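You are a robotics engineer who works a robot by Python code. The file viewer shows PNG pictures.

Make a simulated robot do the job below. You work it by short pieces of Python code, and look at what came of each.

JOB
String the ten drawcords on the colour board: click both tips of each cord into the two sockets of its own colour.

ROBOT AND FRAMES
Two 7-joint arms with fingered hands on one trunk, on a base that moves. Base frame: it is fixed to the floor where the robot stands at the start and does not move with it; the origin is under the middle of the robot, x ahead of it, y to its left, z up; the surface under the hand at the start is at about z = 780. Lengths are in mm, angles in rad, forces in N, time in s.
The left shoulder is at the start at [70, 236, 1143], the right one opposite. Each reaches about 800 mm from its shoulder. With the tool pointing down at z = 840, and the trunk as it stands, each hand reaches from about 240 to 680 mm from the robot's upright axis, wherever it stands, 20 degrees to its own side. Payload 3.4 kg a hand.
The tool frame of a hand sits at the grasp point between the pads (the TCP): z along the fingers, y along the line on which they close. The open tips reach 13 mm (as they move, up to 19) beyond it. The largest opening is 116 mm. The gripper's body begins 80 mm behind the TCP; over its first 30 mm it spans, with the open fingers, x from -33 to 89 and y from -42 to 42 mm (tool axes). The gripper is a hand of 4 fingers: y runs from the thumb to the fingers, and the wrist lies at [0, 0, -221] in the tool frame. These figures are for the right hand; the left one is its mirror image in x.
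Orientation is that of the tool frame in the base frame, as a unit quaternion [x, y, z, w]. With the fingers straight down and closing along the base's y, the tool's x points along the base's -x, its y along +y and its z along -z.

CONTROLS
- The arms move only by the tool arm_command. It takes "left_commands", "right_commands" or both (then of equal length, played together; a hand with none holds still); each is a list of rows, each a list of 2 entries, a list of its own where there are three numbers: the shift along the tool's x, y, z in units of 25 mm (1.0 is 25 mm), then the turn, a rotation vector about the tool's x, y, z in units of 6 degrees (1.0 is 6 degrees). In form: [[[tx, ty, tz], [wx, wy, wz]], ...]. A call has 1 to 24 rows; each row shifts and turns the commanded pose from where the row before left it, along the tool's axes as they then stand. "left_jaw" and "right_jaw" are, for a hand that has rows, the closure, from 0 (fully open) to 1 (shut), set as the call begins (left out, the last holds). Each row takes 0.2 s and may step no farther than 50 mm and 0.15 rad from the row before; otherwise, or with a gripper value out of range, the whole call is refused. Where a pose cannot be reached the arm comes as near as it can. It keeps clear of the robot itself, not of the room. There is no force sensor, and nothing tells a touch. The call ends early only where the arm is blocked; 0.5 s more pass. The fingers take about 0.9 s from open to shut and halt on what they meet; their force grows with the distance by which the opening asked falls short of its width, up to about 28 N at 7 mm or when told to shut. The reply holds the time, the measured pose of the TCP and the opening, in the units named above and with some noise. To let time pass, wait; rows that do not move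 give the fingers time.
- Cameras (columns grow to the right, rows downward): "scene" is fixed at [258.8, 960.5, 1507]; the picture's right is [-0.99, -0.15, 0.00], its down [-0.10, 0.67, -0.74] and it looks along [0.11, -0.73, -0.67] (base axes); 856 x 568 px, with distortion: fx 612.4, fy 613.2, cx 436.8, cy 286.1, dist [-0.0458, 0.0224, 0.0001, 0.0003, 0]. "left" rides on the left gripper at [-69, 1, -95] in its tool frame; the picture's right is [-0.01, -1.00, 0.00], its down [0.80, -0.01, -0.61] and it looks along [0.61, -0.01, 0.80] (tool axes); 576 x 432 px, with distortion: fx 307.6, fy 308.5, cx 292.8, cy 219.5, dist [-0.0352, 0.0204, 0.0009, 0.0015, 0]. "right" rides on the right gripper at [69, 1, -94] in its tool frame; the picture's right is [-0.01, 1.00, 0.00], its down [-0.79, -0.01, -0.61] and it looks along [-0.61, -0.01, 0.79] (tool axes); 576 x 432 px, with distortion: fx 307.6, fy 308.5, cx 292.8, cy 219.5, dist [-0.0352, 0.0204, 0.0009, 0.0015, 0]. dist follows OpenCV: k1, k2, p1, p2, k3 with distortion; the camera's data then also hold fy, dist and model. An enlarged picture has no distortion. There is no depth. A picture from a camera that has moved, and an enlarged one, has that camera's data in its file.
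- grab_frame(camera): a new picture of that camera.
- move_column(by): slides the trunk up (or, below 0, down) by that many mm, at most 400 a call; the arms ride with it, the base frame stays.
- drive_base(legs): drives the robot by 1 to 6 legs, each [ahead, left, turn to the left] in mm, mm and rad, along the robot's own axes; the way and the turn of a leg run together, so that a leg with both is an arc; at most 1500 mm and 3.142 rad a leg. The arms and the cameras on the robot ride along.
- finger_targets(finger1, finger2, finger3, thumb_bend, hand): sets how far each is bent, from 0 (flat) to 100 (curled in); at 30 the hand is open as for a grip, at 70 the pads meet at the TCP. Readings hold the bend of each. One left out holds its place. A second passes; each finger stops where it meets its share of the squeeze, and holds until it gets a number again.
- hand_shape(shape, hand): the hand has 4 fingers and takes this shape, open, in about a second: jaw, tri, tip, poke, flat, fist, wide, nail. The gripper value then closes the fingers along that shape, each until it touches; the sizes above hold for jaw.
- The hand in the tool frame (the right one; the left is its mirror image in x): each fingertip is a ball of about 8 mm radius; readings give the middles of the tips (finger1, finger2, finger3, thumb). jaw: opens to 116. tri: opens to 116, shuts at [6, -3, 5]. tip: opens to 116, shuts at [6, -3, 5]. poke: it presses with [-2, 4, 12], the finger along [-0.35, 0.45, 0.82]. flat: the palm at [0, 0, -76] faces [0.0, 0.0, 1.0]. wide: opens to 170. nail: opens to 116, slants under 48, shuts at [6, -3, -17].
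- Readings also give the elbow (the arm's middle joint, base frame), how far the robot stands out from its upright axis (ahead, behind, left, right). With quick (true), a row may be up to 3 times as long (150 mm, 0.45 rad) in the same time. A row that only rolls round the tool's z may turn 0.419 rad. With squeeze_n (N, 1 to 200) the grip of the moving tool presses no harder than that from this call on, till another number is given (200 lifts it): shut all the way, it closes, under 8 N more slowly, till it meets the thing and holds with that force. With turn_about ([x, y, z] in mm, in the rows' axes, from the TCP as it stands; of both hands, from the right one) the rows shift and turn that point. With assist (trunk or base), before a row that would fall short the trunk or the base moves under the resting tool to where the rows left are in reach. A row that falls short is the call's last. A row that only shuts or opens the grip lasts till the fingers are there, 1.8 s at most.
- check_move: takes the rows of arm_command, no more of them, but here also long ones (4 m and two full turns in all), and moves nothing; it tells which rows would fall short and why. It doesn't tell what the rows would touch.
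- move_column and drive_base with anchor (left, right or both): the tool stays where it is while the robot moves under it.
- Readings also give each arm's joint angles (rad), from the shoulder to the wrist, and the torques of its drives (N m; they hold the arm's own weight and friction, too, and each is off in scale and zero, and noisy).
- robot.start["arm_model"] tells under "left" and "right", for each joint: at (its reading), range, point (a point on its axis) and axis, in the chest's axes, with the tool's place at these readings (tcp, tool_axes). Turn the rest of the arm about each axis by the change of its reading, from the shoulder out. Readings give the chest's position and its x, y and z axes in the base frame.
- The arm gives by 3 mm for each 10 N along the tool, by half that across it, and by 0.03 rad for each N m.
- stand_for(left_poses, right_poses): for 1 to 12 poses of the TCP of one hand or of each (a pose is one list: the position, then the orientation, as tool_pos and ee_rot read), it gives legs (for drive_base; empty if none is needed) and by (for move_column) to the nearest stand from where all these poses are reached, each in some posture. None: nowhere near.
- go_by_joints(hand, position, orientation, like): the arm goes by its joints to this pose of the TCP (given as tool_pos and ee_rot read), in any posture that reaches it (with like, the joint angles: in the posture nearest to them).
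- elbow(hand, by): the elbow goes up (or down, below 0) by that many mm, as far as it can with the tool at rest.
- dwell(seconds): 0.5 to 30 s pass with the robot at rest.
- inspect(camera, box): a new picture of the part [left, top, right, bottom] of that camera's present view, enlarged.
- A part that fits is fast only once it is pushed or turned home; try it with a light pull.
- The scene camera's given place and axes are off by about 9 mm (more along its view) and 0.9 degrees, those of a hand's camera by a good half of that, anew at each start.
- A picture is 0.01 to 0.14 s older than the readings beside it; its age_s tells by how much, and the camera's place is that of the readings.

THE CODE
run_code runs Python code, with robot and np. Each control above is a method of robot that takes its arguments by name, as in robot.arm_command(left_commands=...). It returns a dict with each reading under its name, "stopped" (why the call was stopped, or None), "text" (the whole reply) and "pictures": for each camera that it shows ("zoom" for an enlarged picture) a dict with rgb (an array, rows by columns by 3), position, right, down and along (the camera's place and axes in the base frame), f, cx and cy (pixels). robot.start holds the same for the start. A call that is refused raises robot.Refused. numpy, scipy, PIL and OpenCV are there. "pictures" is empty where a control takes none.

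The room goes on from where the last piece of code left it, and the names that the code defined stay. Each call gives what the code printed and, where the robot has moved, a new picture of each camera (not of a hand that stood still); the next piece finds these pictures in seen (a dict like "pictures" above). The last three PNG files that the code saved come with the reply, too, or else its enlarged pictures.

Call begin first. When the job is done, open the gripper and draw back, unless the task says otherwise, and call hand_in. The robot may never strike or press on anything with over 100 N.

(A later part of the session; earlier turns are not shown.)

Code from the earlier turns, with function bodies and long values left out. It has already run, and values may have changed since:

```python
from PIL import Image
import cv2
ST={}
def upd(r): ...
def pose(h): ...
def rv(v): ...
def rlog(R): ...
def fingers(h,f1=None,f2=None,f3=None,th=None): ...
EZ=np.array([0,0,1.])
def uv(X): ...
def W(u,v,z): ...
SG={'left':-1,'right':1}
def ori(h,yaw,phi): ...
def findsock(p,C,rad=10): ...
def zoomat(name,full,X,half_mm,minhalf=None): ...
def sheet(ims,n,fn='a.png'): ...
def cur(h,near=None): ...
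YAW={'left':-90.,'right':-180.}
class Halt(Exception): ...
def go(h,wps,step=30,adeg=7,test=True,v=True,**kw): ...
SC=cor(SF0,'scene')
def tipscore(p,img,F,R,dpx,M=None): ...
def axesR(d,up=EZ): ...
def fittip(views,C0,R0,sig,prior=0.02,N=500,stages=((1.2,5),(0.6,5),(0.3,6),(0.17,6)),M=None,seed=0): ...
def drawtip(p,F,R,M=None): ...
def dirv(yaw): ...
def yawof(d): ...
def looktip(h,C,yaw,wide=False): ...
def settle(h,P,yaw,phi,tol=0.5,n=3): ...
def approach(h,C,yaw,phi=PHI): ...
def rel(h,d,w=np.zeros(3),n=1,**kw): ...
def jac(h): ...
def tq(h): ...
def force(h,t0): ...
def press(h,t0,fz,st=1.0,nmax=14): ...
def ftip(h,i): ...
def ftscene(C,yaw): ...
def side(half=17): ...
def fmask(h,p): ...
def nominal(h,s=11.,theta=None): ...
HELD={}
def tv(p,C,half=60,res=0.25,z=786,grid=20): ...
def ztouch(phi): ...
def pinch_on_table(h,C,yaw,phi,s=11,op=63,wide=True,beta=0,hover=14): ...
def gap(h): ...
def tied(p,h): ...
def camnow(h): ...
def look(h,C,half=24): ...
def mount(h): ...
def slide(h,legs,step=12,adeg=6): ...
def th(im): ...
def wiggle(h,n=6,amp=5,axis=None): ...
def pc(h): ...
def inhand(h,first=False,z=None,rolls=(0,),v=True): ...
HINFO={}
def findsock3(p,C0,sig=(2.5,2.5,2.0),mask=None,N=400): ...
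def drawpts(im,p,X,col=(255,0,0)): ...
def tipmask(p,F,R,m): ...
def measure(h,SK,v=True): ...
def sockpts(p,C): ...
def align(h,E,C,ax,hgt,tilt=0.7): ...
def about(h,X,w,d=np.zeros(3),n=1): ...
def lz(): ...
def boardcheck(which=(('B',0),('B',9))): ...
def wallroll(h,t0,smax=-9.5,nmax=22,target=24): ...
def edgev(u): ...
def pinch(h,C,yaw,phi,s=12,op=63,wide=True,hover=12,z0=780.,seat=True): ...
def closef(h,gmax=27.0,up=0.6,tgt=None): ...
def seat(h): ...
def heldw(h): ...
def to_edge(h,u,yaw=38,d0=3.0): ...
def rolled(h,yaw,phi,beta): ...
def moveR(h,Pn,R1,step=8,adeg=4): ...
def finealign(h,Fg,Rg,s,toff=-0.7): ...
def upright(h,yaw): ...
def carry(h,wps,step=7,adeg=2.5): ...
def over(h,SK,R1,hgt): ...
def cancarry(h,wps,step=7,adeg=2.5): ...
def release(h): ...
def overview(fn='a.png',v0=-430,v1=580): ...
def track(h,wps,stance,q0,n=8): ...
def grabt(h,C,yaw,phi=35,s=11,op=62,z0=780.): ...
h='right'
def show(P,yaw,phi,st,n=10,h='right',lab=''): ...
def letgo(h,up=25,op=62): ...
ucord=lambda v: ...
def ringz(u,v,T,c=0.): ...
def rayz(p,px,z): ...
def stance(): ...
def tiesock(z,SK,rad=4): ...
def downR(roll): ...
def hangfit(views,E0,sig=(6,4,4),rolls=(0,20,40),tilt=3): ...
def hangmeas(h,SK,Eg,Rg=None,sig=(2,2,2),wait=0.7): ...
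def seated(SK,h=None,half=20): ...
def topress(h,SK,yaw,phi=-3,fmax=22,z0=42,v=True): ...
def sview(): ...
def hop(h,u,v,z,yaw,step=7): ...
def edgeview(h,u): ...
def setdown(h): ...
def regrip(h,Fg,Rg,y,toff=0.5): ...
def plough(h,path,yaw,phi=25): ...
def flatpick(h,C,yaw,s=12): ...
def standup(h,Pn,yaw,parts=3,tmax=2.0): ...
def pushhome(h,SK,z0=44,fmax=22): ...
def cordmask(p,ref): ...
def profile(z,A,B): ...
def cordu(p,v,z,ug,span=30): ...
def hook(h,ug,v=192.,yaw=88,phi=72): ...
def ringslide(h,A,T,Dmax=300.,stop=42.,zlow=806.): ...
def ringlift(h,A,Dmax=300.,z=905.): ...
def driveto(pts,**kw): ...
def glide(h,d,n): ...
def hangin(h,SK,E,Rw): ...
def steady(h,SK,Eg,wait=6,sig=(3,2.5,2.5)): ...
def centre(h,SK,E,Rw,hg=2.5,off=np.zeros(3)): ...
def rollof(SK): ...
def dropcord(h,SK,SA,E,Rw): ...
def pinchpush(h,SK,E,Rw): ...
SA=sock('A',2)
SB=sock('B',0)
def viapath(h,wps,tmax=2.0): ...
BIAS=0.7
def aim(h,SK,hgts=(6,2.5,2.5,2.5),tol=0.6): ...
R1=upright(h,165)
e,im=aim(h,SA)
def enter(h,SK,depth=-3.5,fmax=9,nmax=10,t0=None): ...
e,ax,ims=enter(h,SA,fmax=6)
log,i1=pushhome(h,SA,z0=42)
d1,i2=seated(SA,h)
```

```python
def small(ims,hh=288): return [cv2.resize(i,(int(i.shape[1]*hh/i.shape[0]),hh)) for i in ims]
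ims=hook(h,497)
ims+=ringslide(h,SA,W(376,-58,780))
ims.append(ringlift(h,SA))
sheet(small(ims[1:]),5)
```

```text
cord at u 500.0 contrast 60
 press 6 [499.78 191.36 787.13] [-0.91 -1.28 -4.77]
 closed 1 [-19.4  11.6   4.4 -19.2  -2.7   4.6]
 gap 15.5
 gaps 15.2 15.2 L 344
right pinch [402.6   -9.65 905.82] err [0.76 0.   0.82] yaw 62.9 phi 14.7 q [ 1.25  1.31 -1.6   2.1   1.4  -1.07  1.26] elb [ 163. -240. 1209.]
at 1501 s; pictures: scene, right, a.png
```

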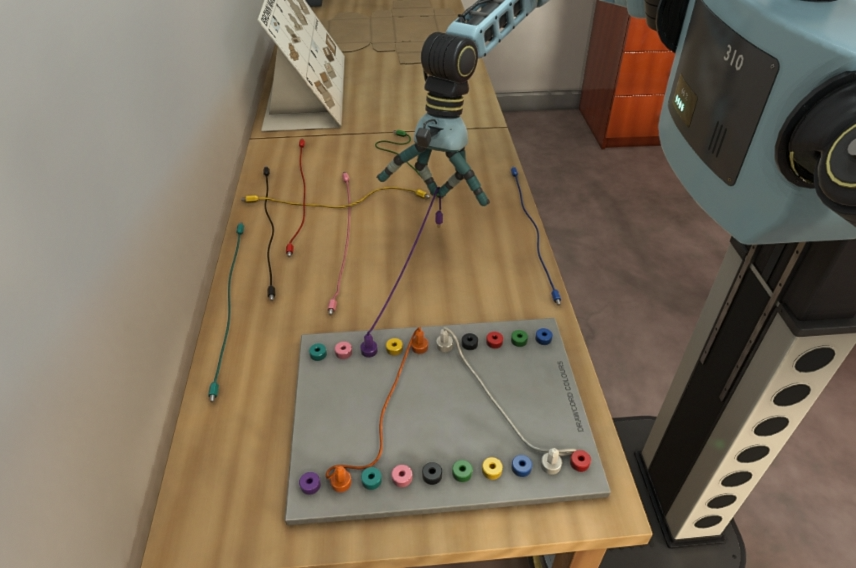

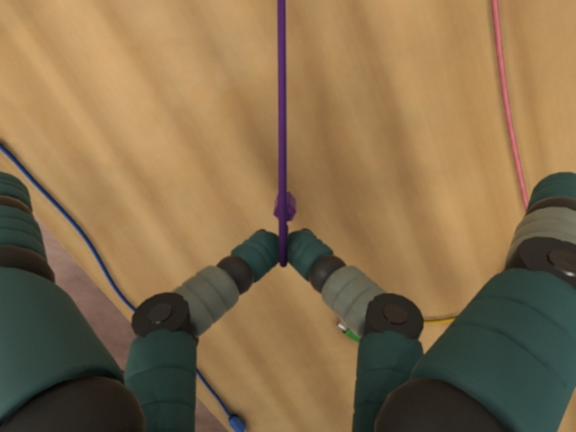

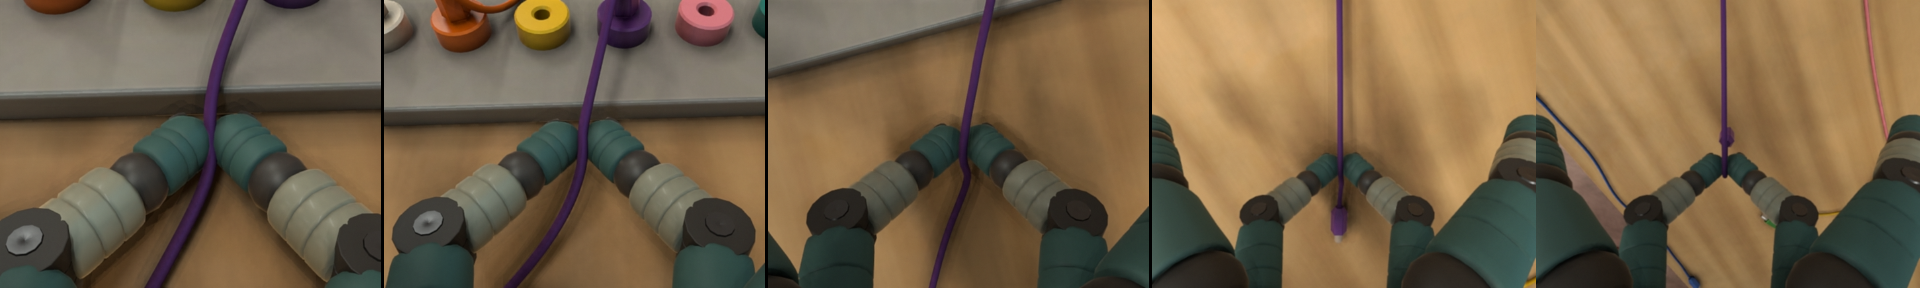

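```python
def hangmeas(h,SK,Eg,Rg=None,sig=(2,2,2),wait=0.7,v=True):
    if wait: upd(robot.dwell(seconds=wait))
    M=(Eg+SK)/2+12*EZ; hf=max(26,(Eg[2]-SK[2])/2+26)
    a1,o1,s1=tiesock(look(h,M,hf*0.85),SK); a2,o2,s2=tiesock(zoomat('scene',SC,M,hf),SK,1.0)
    if Rg is None: F,Rw,sc,mu=hangfit([a1,a2],Eg,sig)
    else: F,Rw,sc,mu=fittip([a1,a2],Eg-20*Rg[:,0],Rg,[*sig,10,4,4],prior=0.01,N=300,stages=((1.0,4),(0.5,5),(0.2,6)))
    E=F+10*Rw[:,0]; HINFO['sc']=sc
    if v and VERB: print(' pin-hole',uv(E-SK),'axis',uv(Rw[:,0]),'roll %.0f sc %.2f'%(yawof(Rw[:,1])%60,sc))
    return E,Rw,np.hstack([cv2.resize(drawtip(a1,F,Rw),(384,288)),cv2.resize(drawtip(a2,F,Rw),(434,288))])
VERB=False
def rep(t,E,Rw,SK): print(t,uv(E-SK),'axis',uv(Rw[:,0])[:2],'roll %.0f sc %.2f'%(yawof(Rw[:,1])%60,HINFO['sc']),'t',ST['clock'])
def capture(h,SK,Eg,tries=4,sig=(8,3,3),hg=2.0,drop=5.,n=8,off=np.zeros(3)):
    for k in range(tries):
        E,Rw,im=steady(h,SK,Eg,6,sig); 
        if k==0: rep('hang',E,Rw,SK)
        E,Rw,im0=centre(h,SK,E,Rw,hg,off); s0=HINFO['sc']; rep('centred',E,Rw,SK); z0=E[2]-SK[2]
        glide(h,-(drop+z0-hg)*EZ-off,n)
        E,Rw,im=hangmeas(h,SK,SK-0.6*EZ,Rw,sig=(1.5,2,2),wait=0.5); rep('  down',E,Rw,SK)
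        good=lambda: np.linalg.norm((E-SK)[:2])<1.3 and Rw[2,0]<-0.99 and HINFO['sc']>0.8*s0
        dn=drop-hg
        if good():
            glide(h,-4*EZ,4); dn+=4
            E,Rw,im=hangmeas(h,SK,E,Rw,sig=(1.5,2,2),wait=0.5); rep('  slack',E,Rw,SK)
            if good(): sheet([im0,im],2); return E,Rw
        sheet([im0,im],2)
        glide(h,(dn+7)*EZ,10); Eg=SK+7*EZ; sig=(4,2.5,2.5)
    raise Halt('not captured')
go(h,[(W(470,80,960),80,15),(W(545,150,1000),110,10),(W(570,190,1005),135,5)],step=12,adeg=4,v=False)
driveto([(-45,255),(-45,380)])
go(h,[(W(550,380,970),140,5)],step=10,v=False)
driveto([(-45,380,32)],anchor='right')
go(h,[(SB+7*dirv(140)+W(0,0,108),140,0)],step=6,adeg=3)
E,Rw=capture(h,SB,SB+28*EZ)
```

```text
base -47 256 -0 pinch [ 525.19  189.96 1005.42] q [ 1.55  0.23 -1.55  1.06  1.64 -1.57  0.04]
 base -46 377 -0 pinch [ 526.04  314.64 1007.05] q [ 1.55  0.23 -1.55  1.06  1.64 -1.57  0.04]
 base -44 381 32 pinch [548.92 380.36 970.4 ] q [ 1.49  1.05 -1.59  1.63  1.61 -1.46  0.26]
right pinch [605.52 475.37 912.7 ] err [ 1.58  2.28 -1.29] yaw 140.2 phi 0.0 q [ 1.4   0.57 -1.6   1.03  1.51 -1.39  0.16] elb [ 409.  242. 1193.]
hang [ 0.99  3.46 28.81] axis [-0.    0.01] roll 2 sc 3.95 t 1535.1
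centred [-0.21  0.23  1.99] axis [-0.01  0.02] roll 2 sc 3.74 t 1544.4
  down [-0.24  0.43 -0.42] axis [0.07 0.06] roll 31 sc 3.56 t 1546.7
  slack [-0.26  0.35 -0.22] axis [0.08 0.07] roll 31 sc 3.81 t 1548.2
at 1548 s; pictures: scene, right, left, a.png
```

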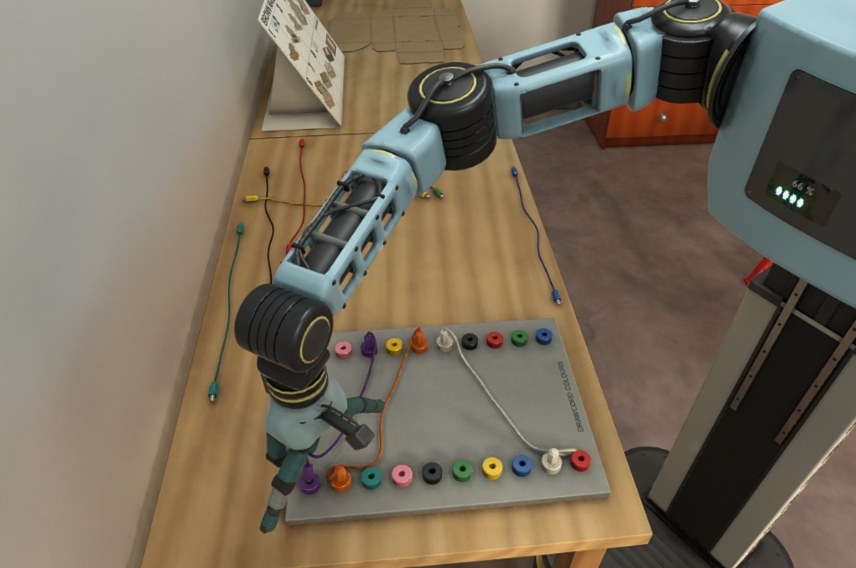

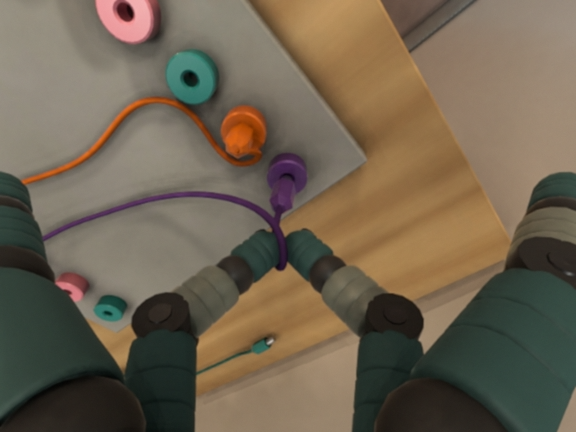

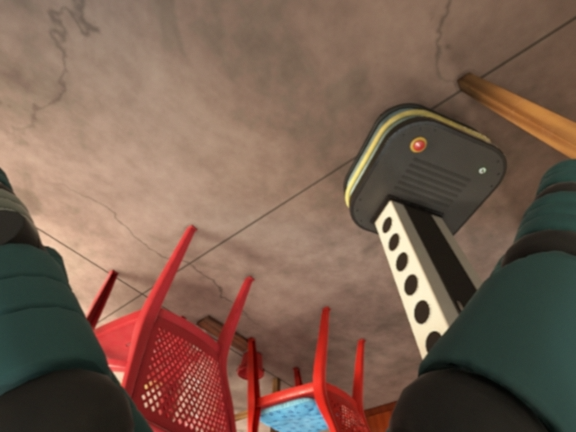

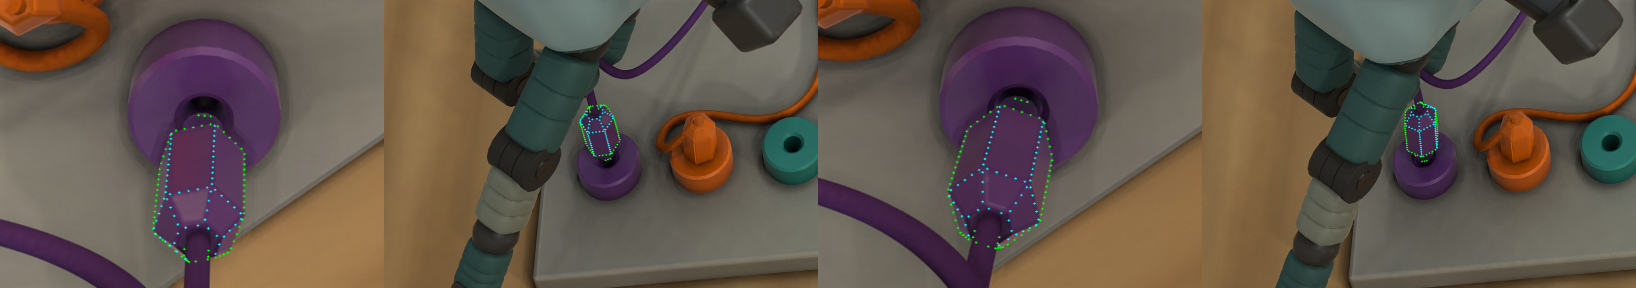

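```python
def finishB(h,SK,SA,E,Rw):
    d=SA-SK; d/=np.linalg.norm(d)
    glide(h,SK+32*d+52*EZ-cur(h)[0],12)
    fingers(h,f2=57,f3=57)
    rel(h,15*d+20*EZ,n=4)
    go(h,[(SK+10*d+90*EZ,YAW[h],-3)],step=10,v=False)
    s0=HINFO['sc']; E,Rw,im=hangmeas(h,SK,E,Rw,sig=(1.5,2,2),wait=0); rep('free',E,Rw,SK)
    if np.linalg.norm((E-SK)[:2])>1.5 or Rw[2,0]>-0.985 or HINFO['sc']<0.75*s0: Image.fromarray(im).save('a.png'); raise Halt('does not stand')
    ro=yawof(Rw[:,1]); y=YAW[h]+((ro-YAW[h]+30)%60-30)
    go(h,[(SK+70*EZ,y,-4)],step=10,v=False); print(' yaw %.0f'%y)
    ims=pinchpush(h,SK,E,Rw)
    log,i1=pushhome(h,SK,z0=40)
    d1,i2=seated(SK,h)
    sheet(small([im[:,:384]]+ims+[i1,i2[:,-576:]]),5)
finishB(h,SB,SA,E,Rw)
```

```text
free [-0.28  1.01 -3.38] axis [0.2  0.03] roll 27 sc 2.75 t 1554.3
Traceback (most recent call last):
  File "code152", line 15, in <module>
    finishB(h,SB,SA,E,Rw)
    ~~~~~~~^^^^^^^^^^^^^^
  File "code152", line 8, in finishB
    if np.linalg.norm((E-SK)[:2])>1.5 or Rw[2,0]>-0.985 or HINFO['sc']<0.75*s0: Image.fromarray(im).save('a.png'); raise Halt('does not stand')
                                                                                                                   ^^^^^^^^^^^^^^^^^^^^^^^^^^^^
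Halt: does not stand
at 1554 s; pictures: scene, right, a.png
```

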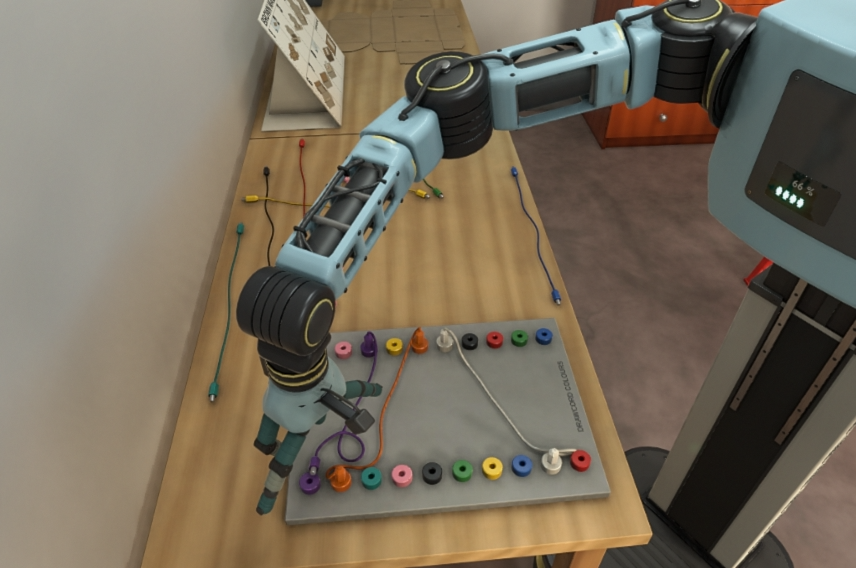

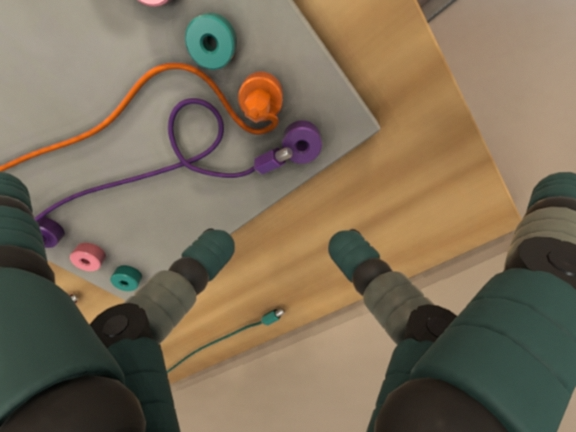

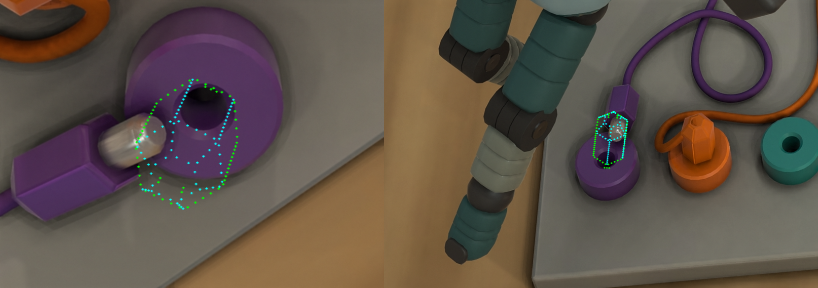

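```python
go(h,[(W(605,425,850),85,35)])
C0=W(607,441,803)
a1,o1,s1=tiesock(look(h,C0,28),SB); a2,o2,s2=tiesock(zoomat('scene',SC,C0,30),SB,1.0)
best=None
for k,ro in enumerate((0,20,40)):
    R0=axesR(dirv(80)*0.9+0.42*EZ)@rv([np.radians(ro),0,0])
    o=fittip([a1,a2],C0,R0,[4,4,3,10,8,8],prior=0.01,N=300,stages=((1.5,4),(0.8,4),(0.4,5),(0.2,6)),seed=k)
    if best is None or o[2]>best[2]: best=o
F,Rw,sc,mu=best; print(uv(F),uv(Rw.T),sc)
sheet(small([drawtip(a1,F,Rw),drawtip(a2,F,Rw)],432),2)
```

```text
right pinch [604.75 423.52 850.13] err [-0.25 -1.48  0.13] yaw 85.2 phi 34.9 q [ 1.02  1.   -1.37  1.27  1.87 -0.8   0.65] elb [ 383.  116. 1150.]
[604.48 453.73 808.07] [[ 0.    0.91  0.42]
 [-1.   -0.02  0.06]
 [ 0.07 -0.42  0.91]] 4.2509812318878195
at 1557 s; pictures: scene, right, a.png
```

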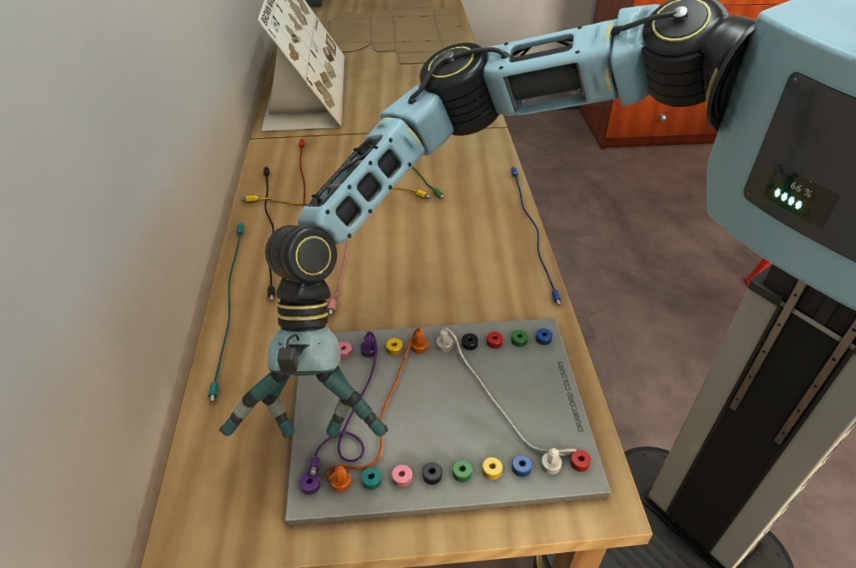

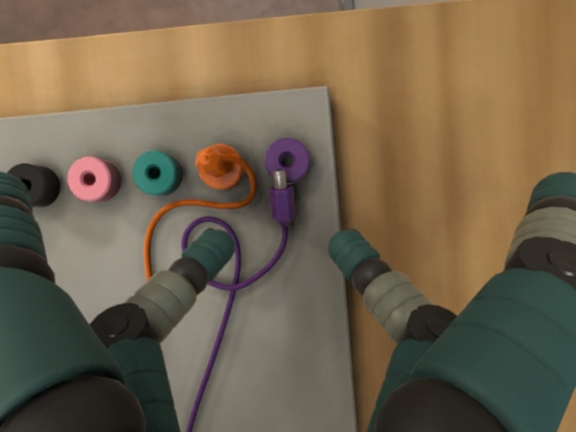

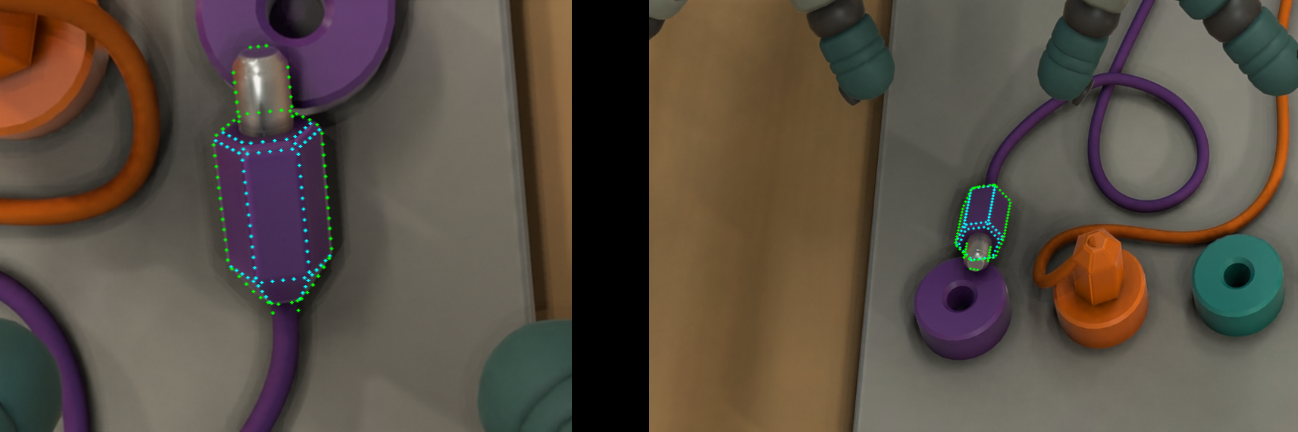

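```python
fingers(h,f2=64.5,f3=64.5)
G=F-8.5*Rw[:,0]
go(h,[(G+14*EZ,90,58)],step=12,v=False)
for k in range(2):
    z=look(h,F-10*Rw[:,0],22); F,Rw,sc,mu=fittip([z],F-10*Rw[:,0],Rw,[1.5,1.5,1.0,3,2,3],N=300,stages=((0.8,4),(0.4,5),(0.2,7)))
    P,R=pose(h); d=F-8.5*Rw[:,0]-(P+R@pc(h)); print(uv(d)); rel(h,d,n=3 if k==0 else 1)
P,R=pose(h); closef(h,up=0); HELD[h]=(R.T@(F-P),R.T@Rw)
F1,R1,i1=inhand(h)
rel(h,W(0,-3,12),n=4); F1,R1,i2=inhand(h)
sheet([i1,i2],2)
```

```text
[  0.69  -0.8  -13.67]
[ 0.17 -0.24  0.22]
 closed 0 [-18.9  12.8   7.  -20.2 -12.8   6.7]
 held: s -7.4 t -0.7 theta 34.8 side -0.4 roll 22.4 gap 25.6 sc 2.8 clock 1562.1
 held: s -8.0 t -0.2 theta 39.8 side -0.8 roll 23.4 gap 24.1 sc 2.8 clock 1563.3
at 1563 s; pictures: scene, right, a.png
```

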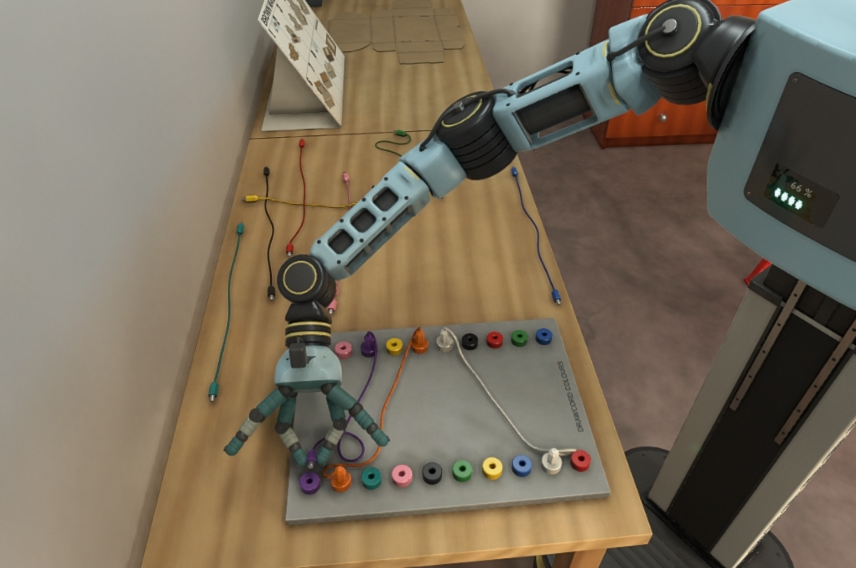

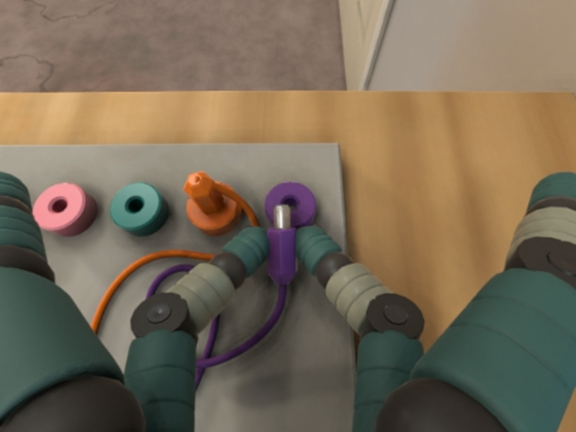

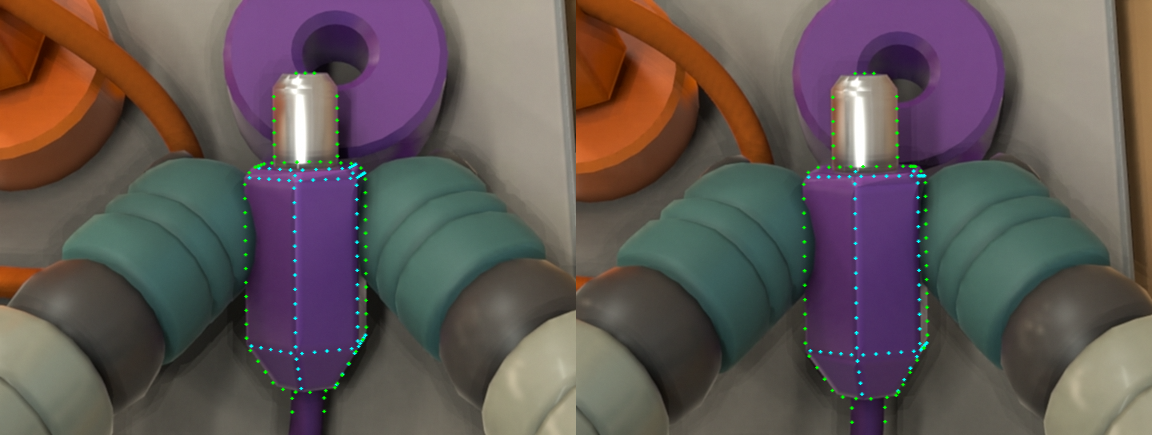

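```python
rel(h,W(10,-5,25),n=5)
upd(robot.move_column(by=-80,anchor='right'))
a=dirv(135); R1=ori(h,135,-10)
carry(h,[(SB-36*a+40*EZ,R1)],step=6,adeg=3); YAW[h]=135
F1,Rw,i1=inhand(h)
z=look(h,SB,30); C,sc=findsock(z,SB,4); print(uv(C-SB))
P,R=pose(h); E=F1+10*Rw[:,0]; lat=np.cross(EZ,a)
G=C-35*a+9.7*EZ; d=G-(P+R@pc(h)); d+=lat*((C-E-d)@lat)
rel(h,d,n=6); ims=[i1]; t0=tq(h)
for k in range(7):
    rel(h,3.0*a,n=2)
    P,R=pose(h); Ft,Rt=HELD[h]; pp=pc(h)
    best=None
    for dth in (0,8,16):
        Q=rv(-np.radians(dth)*SG[h]*np.array([0,1.,0])); z=look(h,P+R@pp,25) if dth==0 else z; z['mask']=fmask(h,z)
        F0=pp+Q@(Ft-pp); R0=Q@Rt
        o=fittip([z],P+R@(F0-10*R0[:,0]),R@R0,[1.0,0.7,1.0,4,5,3],prior=0.01,N=200,stages=((0.6,4),(0.25,6)))
        if best is None or o[2]>best[2]: best=o
    HELD[h]=(R.T@(best[0]-P),R.T@best[1]); F1,Rw,im=inhand(h,z=z); ims.append(im); print('   f',force(h,t0),'dist %.1f'%((C-(P+R@pp))@a))
    if HINFO['theta']>74 or abs(HINFO['t'])>3.2 or (C-(P+R@pp))@a<17: break
sheet(small(ims[-4:]),4)
```

```text
at [633.31 442.43 845.6 ] q [ 1.43  0.58 -1.62  1.04  1.37 -1.44  0.26] gap 24.1
 held: s -8.0 t 0.8 theta 39.6 side -0.9 roll 25.5 gap 24.1 sc 2.8 clock 1572.9
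[0.61 0.36 0.  ]
 held: s -7.9 t 1.1 theta 38.5 side -0.7 roll 30.0 gap 24.1 sc 2.8 clock 1575.4
   f [-0.82 -0.23  0.35] dist 32.6
 held: s -8.0 t 0.7 theta 37.5 side -0.3 roll 29.9 gap 24.1 sc 2.8 clock 1576.7
   f [-0.55 -1.18  0.58] dist 28.8
 held: s -7.6 t 1.9 theta 39.5 side -0.0 roll 29.8 gap 24.1 sc 2.8 clock 1577.6
   f [-1.74  0.54 -0.37] dist 27.0
 held: s -7.4 t 1.0 theta 39.1 side -0.5 roll 28.5 gap 24.1 sc 2.8 clock 1578.1
   f [-2.82  1.92 -1.76] dist 25.2
 held: s -3.7 t 1.3 theta 52.2 side 0.9 roll 29.2 gap 20.1 sc 2.8 clock 1578.9
   f [-2.12 -0.57 -0.4 ] dist 20.1
 held: s -3.1 t 0.7 theta 53.2 side 1.2 roll 29.7 gap 17.5 sc 2.8 clock 1580.6
   f [-2.19 -0.09 -1.19] dist 17.0
 held: s -2.8 t 1.1 theta 67.5 side -0.4 roll 28.3 gap 17.5 sc 2.8 clock 1581.5
   f [-2.18  0.84 -0.88] dist 15.4
at 1582 s; pictures: scene, right, left, a.png
```

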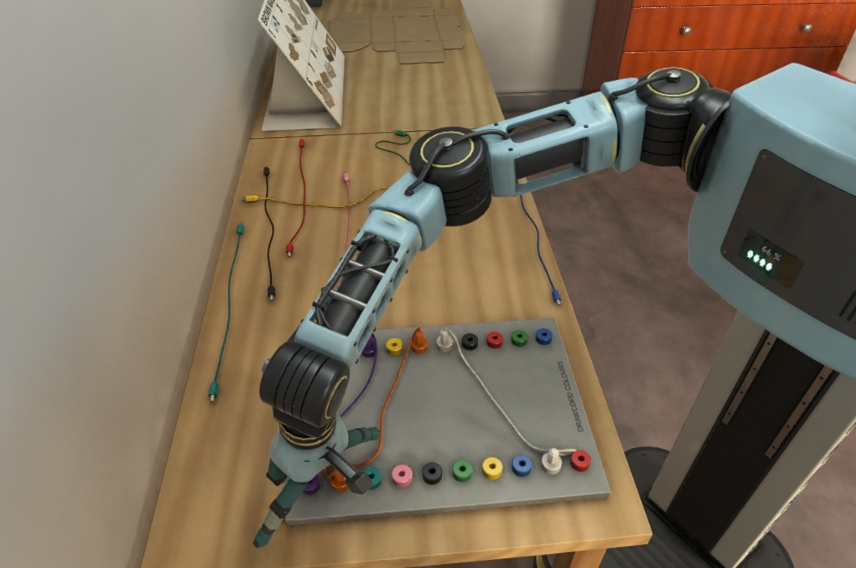

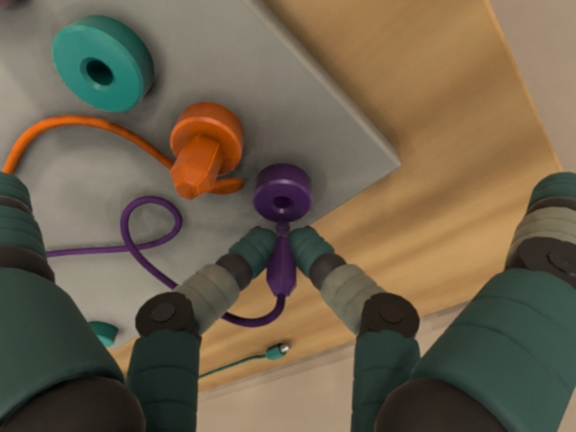

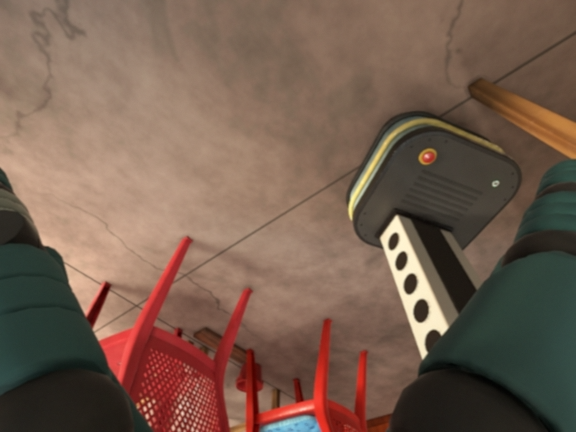

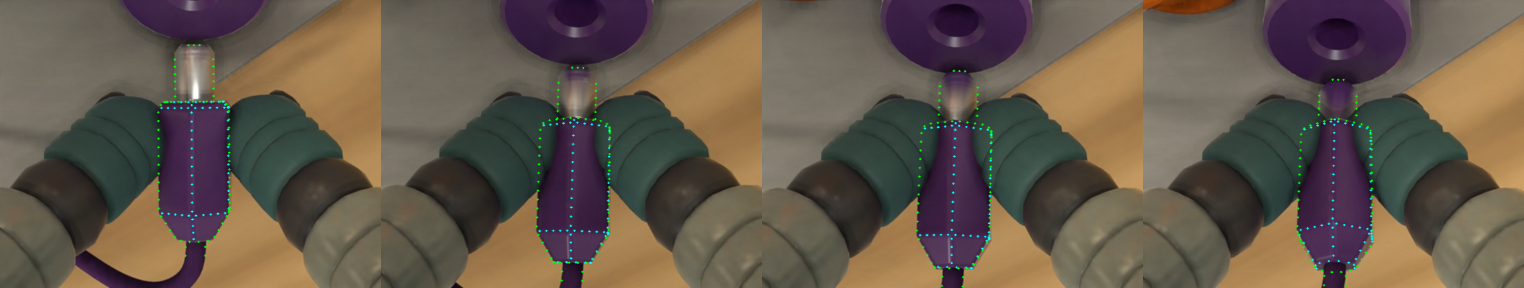

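```python
fingers(h,f2=73,f3=73)
rel(h,-6*a+6*EZ,n=3); rel(h,30*EZ,n=5); print(gap(h))
ims=[]
for wp in [[(W(570,360,858),ori(h,110,20)),(W(555,260,860),ori(h,90,35))],[(W(540,170,850),ori(h,90,45)),(W(510,60,815),ori(h,88,55))],[(W(480,-30,803),ori(h,88,60))]]:
    carry(h,wp,step=7,adeg=2.5); ims.append(robot.grab_frame(camera=h)['pictures'][h]['rgb'])
    if gap(h)<15: break
YAW[h]=88
sheet(small(ims),3)
```

```text
17.5
 at [554.63 260.2  860.48] q [ 1.07  1.6  -1.38  1.67  2.15 -0.95  0.36] gap 16.8
 at [511.78  59.   815.99] q [ 1.74  1.75 -2.43  1.05  2.88 -1.38 -0.61] gap 16.8
Traceback (most recent call last):
  File "code156", line 5, in <module>
    carry(h,wp,step=7,adeg=2.5); ims.append(robot.grab_frame(camera=h)['pictures'][h]['rgb'])
    ~~~~~^^^^^^^^^^^^^^^^^^^^^^
  File "code73", line 15, in carry
    if not t.startswith('every'): raise Halt(t)
                                  ^^^^^^^^^^^^^
Halt: right hand would fall short: row 3, 5, 7, 9, 11, 13 (row 3: joint 3, 5 at its end (1 is at the shoulder); short by 7.0 mm and 0.017 rad; the last pose is in reach with the trunk moved by -50.0 mm; with assist the robot looks for a place from which the rows are in reach)
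at 1600 s; pictures: scene, right
```

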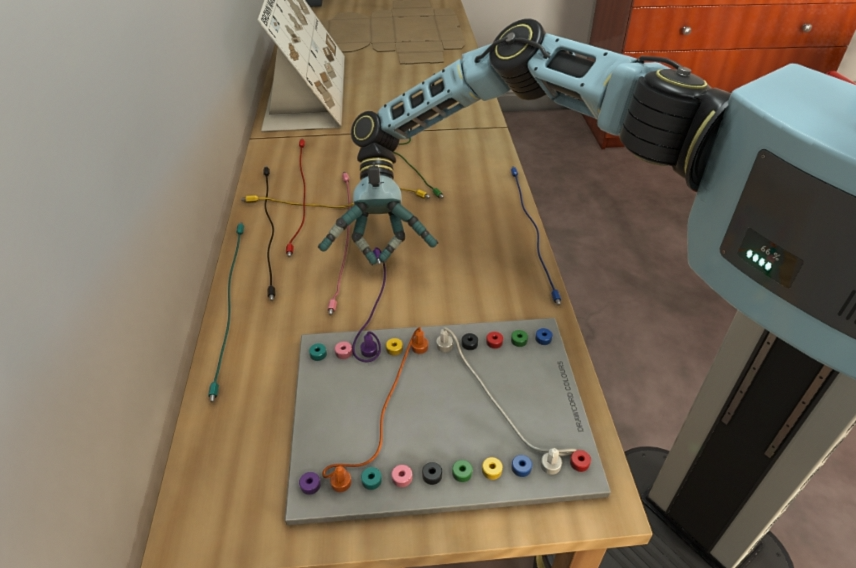

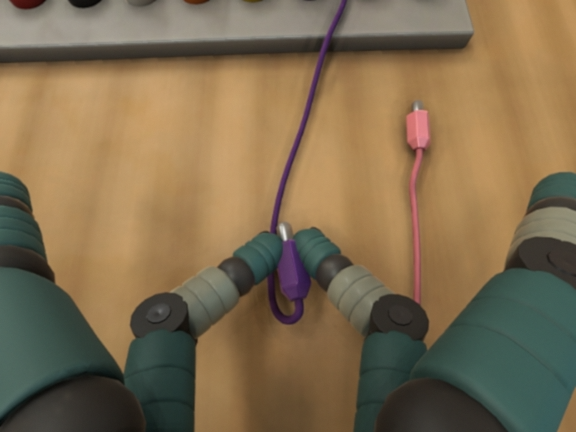

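```python
carry(h,[(W(515,70,805),ori(h,70,45))],step=7,adeg=2.5); YAW[h]=70
driveto([(-45,380,0),(-45,255),(0,255)],anchor='right')
print(gap(h))
Image.fromarray(zoomat('scene',SC,SA+10*EZ,30)['rgb']).save('a.png')
```

```text
at [514.85  70.07 806.14] q [ 1.63  2.   -2.17  1.48  2.56 -0.93 -0.18] gap 16.8
 base -45 376 0 pinch [516.36  70.78 803.56] q [ 1.56  0.96 -2.19  1.15  2.83 -0.87 -0.16]
 base -44 258 0 pinch [516.25  70.41 804.25] q [ 1.61  0.84 -2.21  1.4   2.75 -0.57  0.07]
 base -1 254 0 pinch [515.52  71.48 805.77] q [ 1.68  0.95 -2.28  1.62  2.65 -0.47  0.14]
16.8
at 1613 s; pictures: scene, right, left, a.png
```

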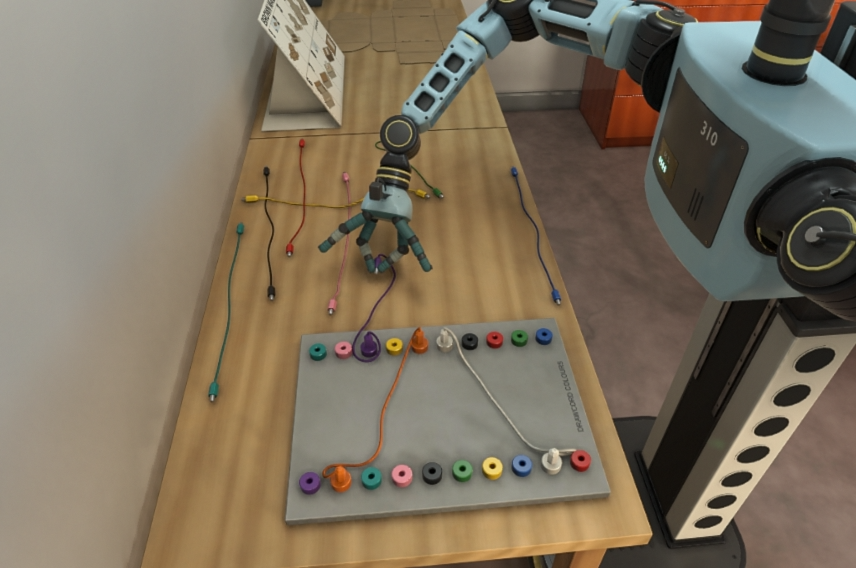

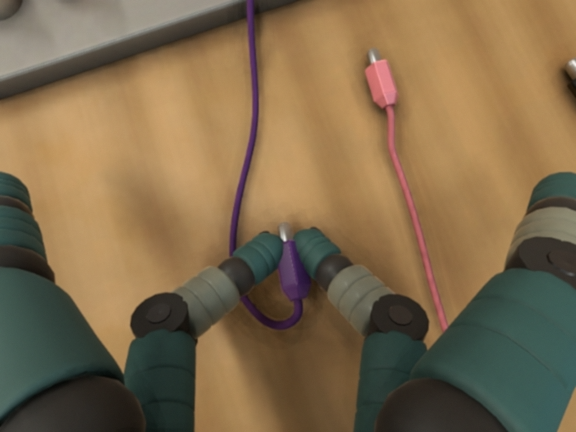

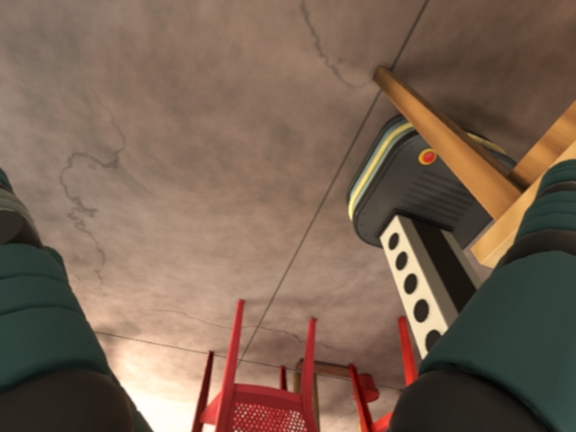

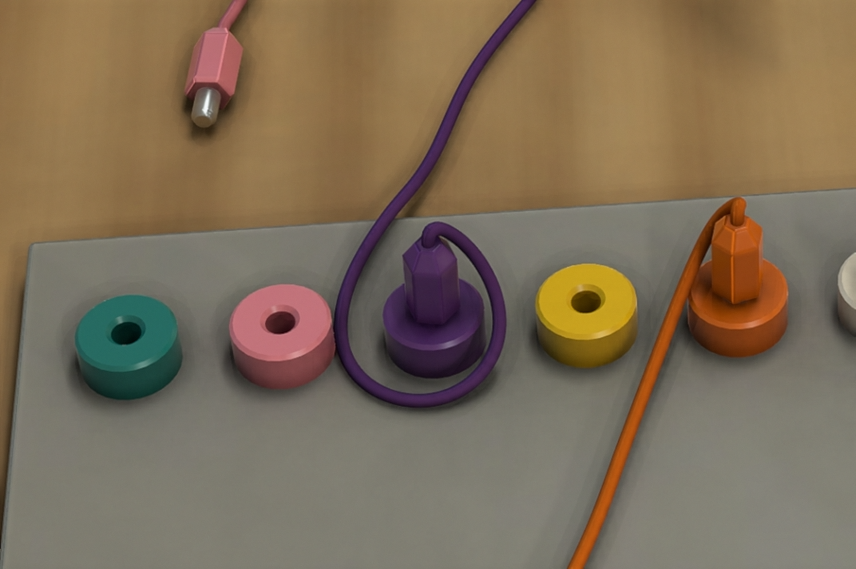

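```python
carry(h,[(W(490,45,795),ori(h,70,60))],step=7,adeg=2.5)
t0=tq(h); press(h,t0,3,1.5,nmax=5); letgo(h,up=40)
upd(robot.move_column(by=70))
go(h,[(W(520,150,870),88,50)],v=False)
ims=hook(h,535)
sheet(small(ims),3)
```

```text
at [489.18  42.93 793.3 ] q [ 1.18  1.17 -1.81  1.57  2.86 -0.63 -0.3 ] gap 16.8
 press 4 [490.41  43.87 789.09] [-2.67 -2.68 -5.15]
 cord at u 542.0 contrast 55
 press 6 [541.53 191.29 787.55] [-0.7   0.23 -2.96]
 closed 0 [-19.1   8.5   4.2 -19.9  -7.2   3.7]
 gap 15.3
at 1638 s; pictures: scene, right, left, a.png
```

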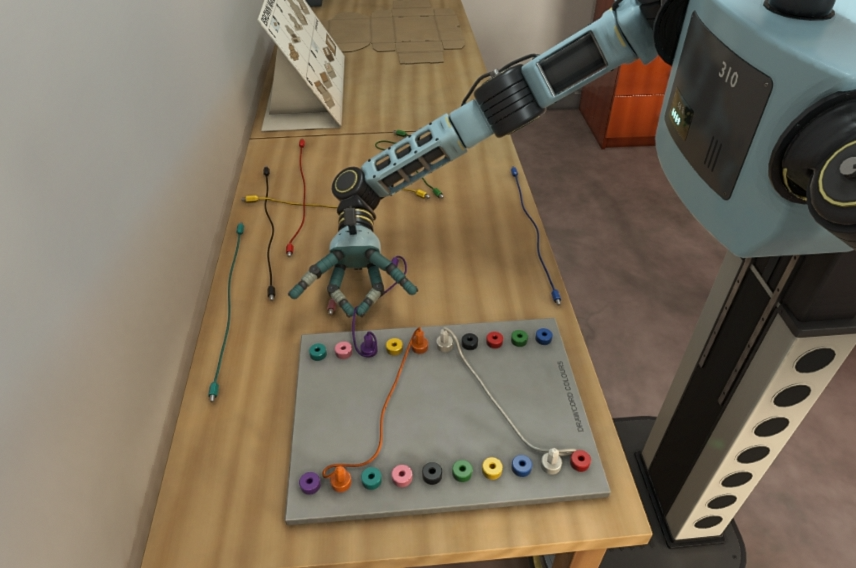

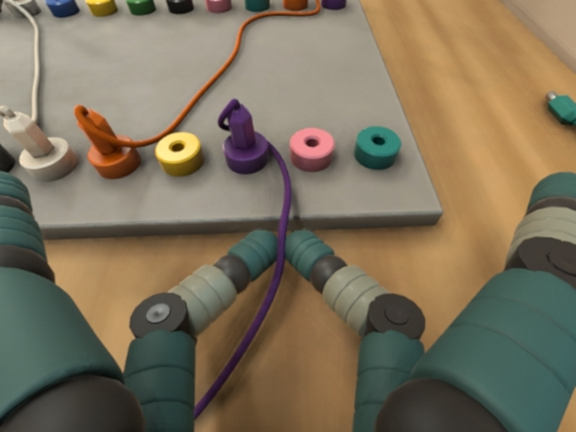

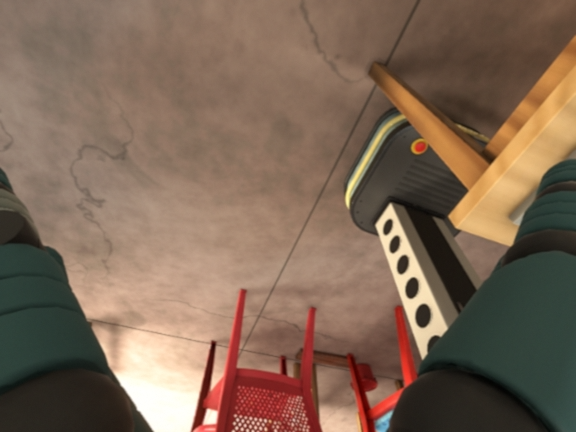

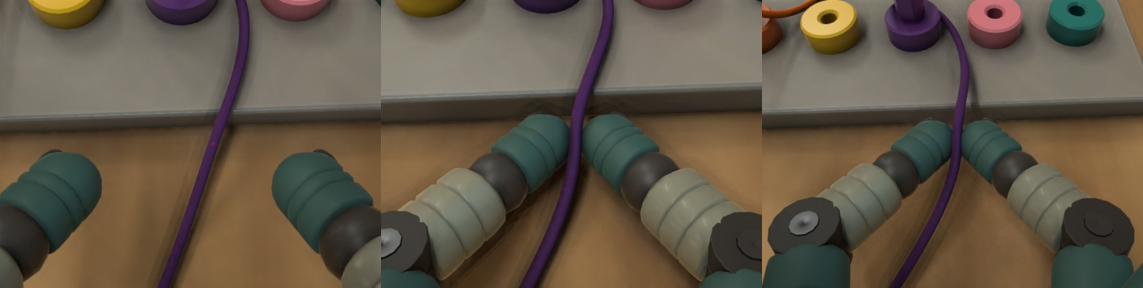

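```python
go(h,[(W(545,195,850),88,45),(W(538,200,920),88,25),(W(530,170,1000),88,15)],step=8,adeg=4,v=False)
i1=zoomat('scene',SC,SA+W(0,-30,70),110)['rgb']
go(h,[(W(515,100,1040),85,15)],step=8,adeg=4)
i2=zoomat('scene',SC,SA+W(0,-60,100),150)['rgb']
sheet(small([i1,i2],400),2)
```

```text
right pinch [ 514.29   99.57 1041.28] err [-0.71 -0.43  1.28] yaw 85.1 phi 14.9 q [ 1.66  0.76 -1.57  1.59  1.8  -1.43  0.92] elb [ 288. -147. 1242.]
at 1647 s; pictures: scene, right, a.png
```

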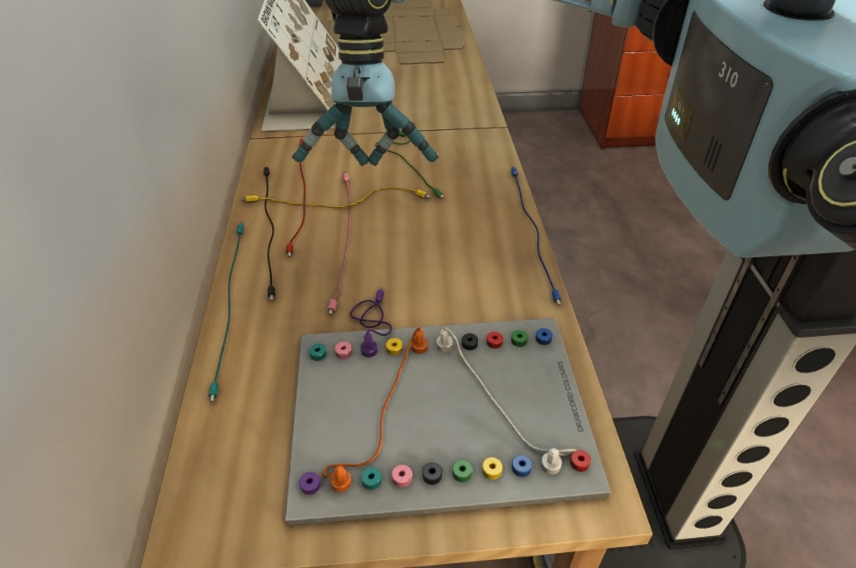

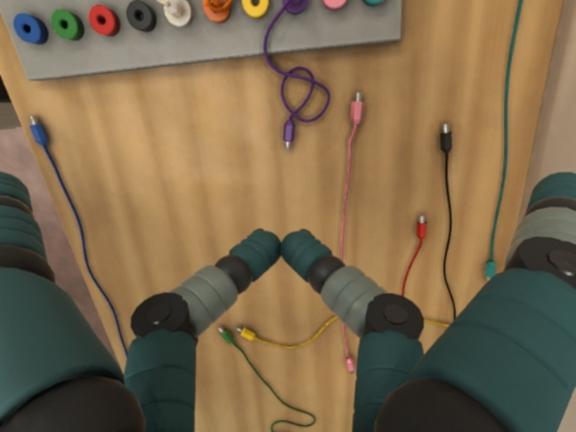

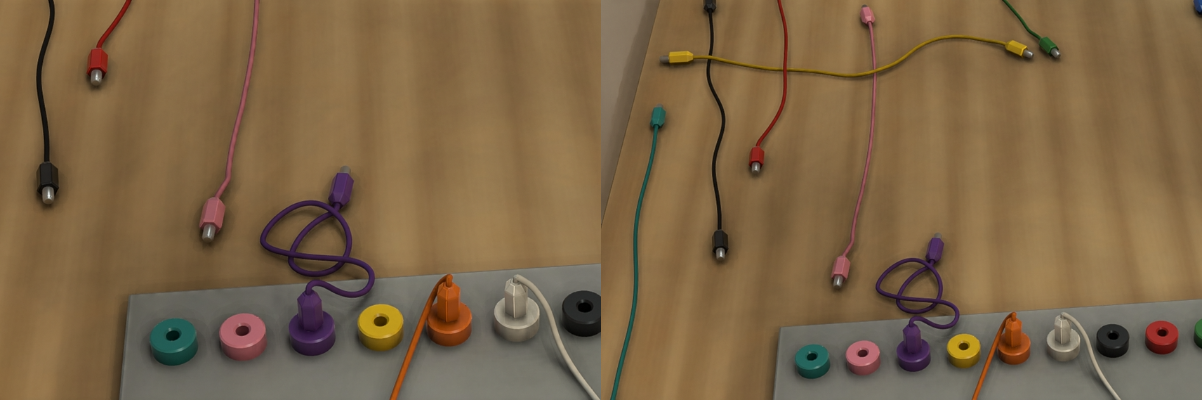

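```python
def grabt(h,C,yaw,phi=35,s=11,op=62,z0=780.,rev=False):
    "pinch a tip on the table for sliding; rev: the hand comes from the pin's side"
    C=np.array(C,float); C[2]=z0+6.5; o=180 if rev else 0
    Fg,Rg,y,im=looktip(h,C,yaw,True)
    G=Fg-s*Rg[:,0]; G[2]=z0+22
    fingers(h,f2=op,f3=op); go(h,[(G,y+o,phi)],step=15,v=False)
    Fg,Rg,y2,im=looktip(h,Fg-10*Rg[:,0],y)
    G=Fg-s*Rg[:,0]; P=cur(h)[0]; d=G-P; d[2]=ztouch(phi)-780+z0+2.5-P[2]
    rel(h,d,w=rlog(ori(h,y2+o,phi)@pose(h)[1].T),n=2); YAW[h]=y2+o; t0=tq(h)
    f=press(h,t0,6,1.0); rel(h,(-f[2]/3.3+0.5)*EZ); closef(h,gmax=26)
    return y2+o,im
fingers(h,f2=60,f3=60)
go(h,[(W(512,85,855),88,35)],v=False)
y,im=grabt(h,W(516,111,786),-97,s=8,rev=True)
slide(h,[(500,20,80),(478,-85,80)])
letgo(h,up=50)
go(h,[(W(500,140,880),88,45)],v=False)
Image.fromarray(im).save('b.png')
overview()
```

```text
tip front [513.86 108.51 784.46] yaw -100.6 pitch -1.2 roll 5.7 score 4.38
 tip front [515.12 108.51 787.13] yaw -100.5 pitch 1.4 roll -4.0 score 5.25
 press 6 [515.67 116.19 790.2 ] [-0.97 -1.87 -6.71]
 closed 0 [-19.   14.6   7.4 -19.7  -8.5   4.4]
 slid [499.9   22.49 792.42] gap 22.3
 slid [477.36 -85.41 793.44] gap 22.2
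at 1668 s; pictures: scene, right, b.png, a.png
```

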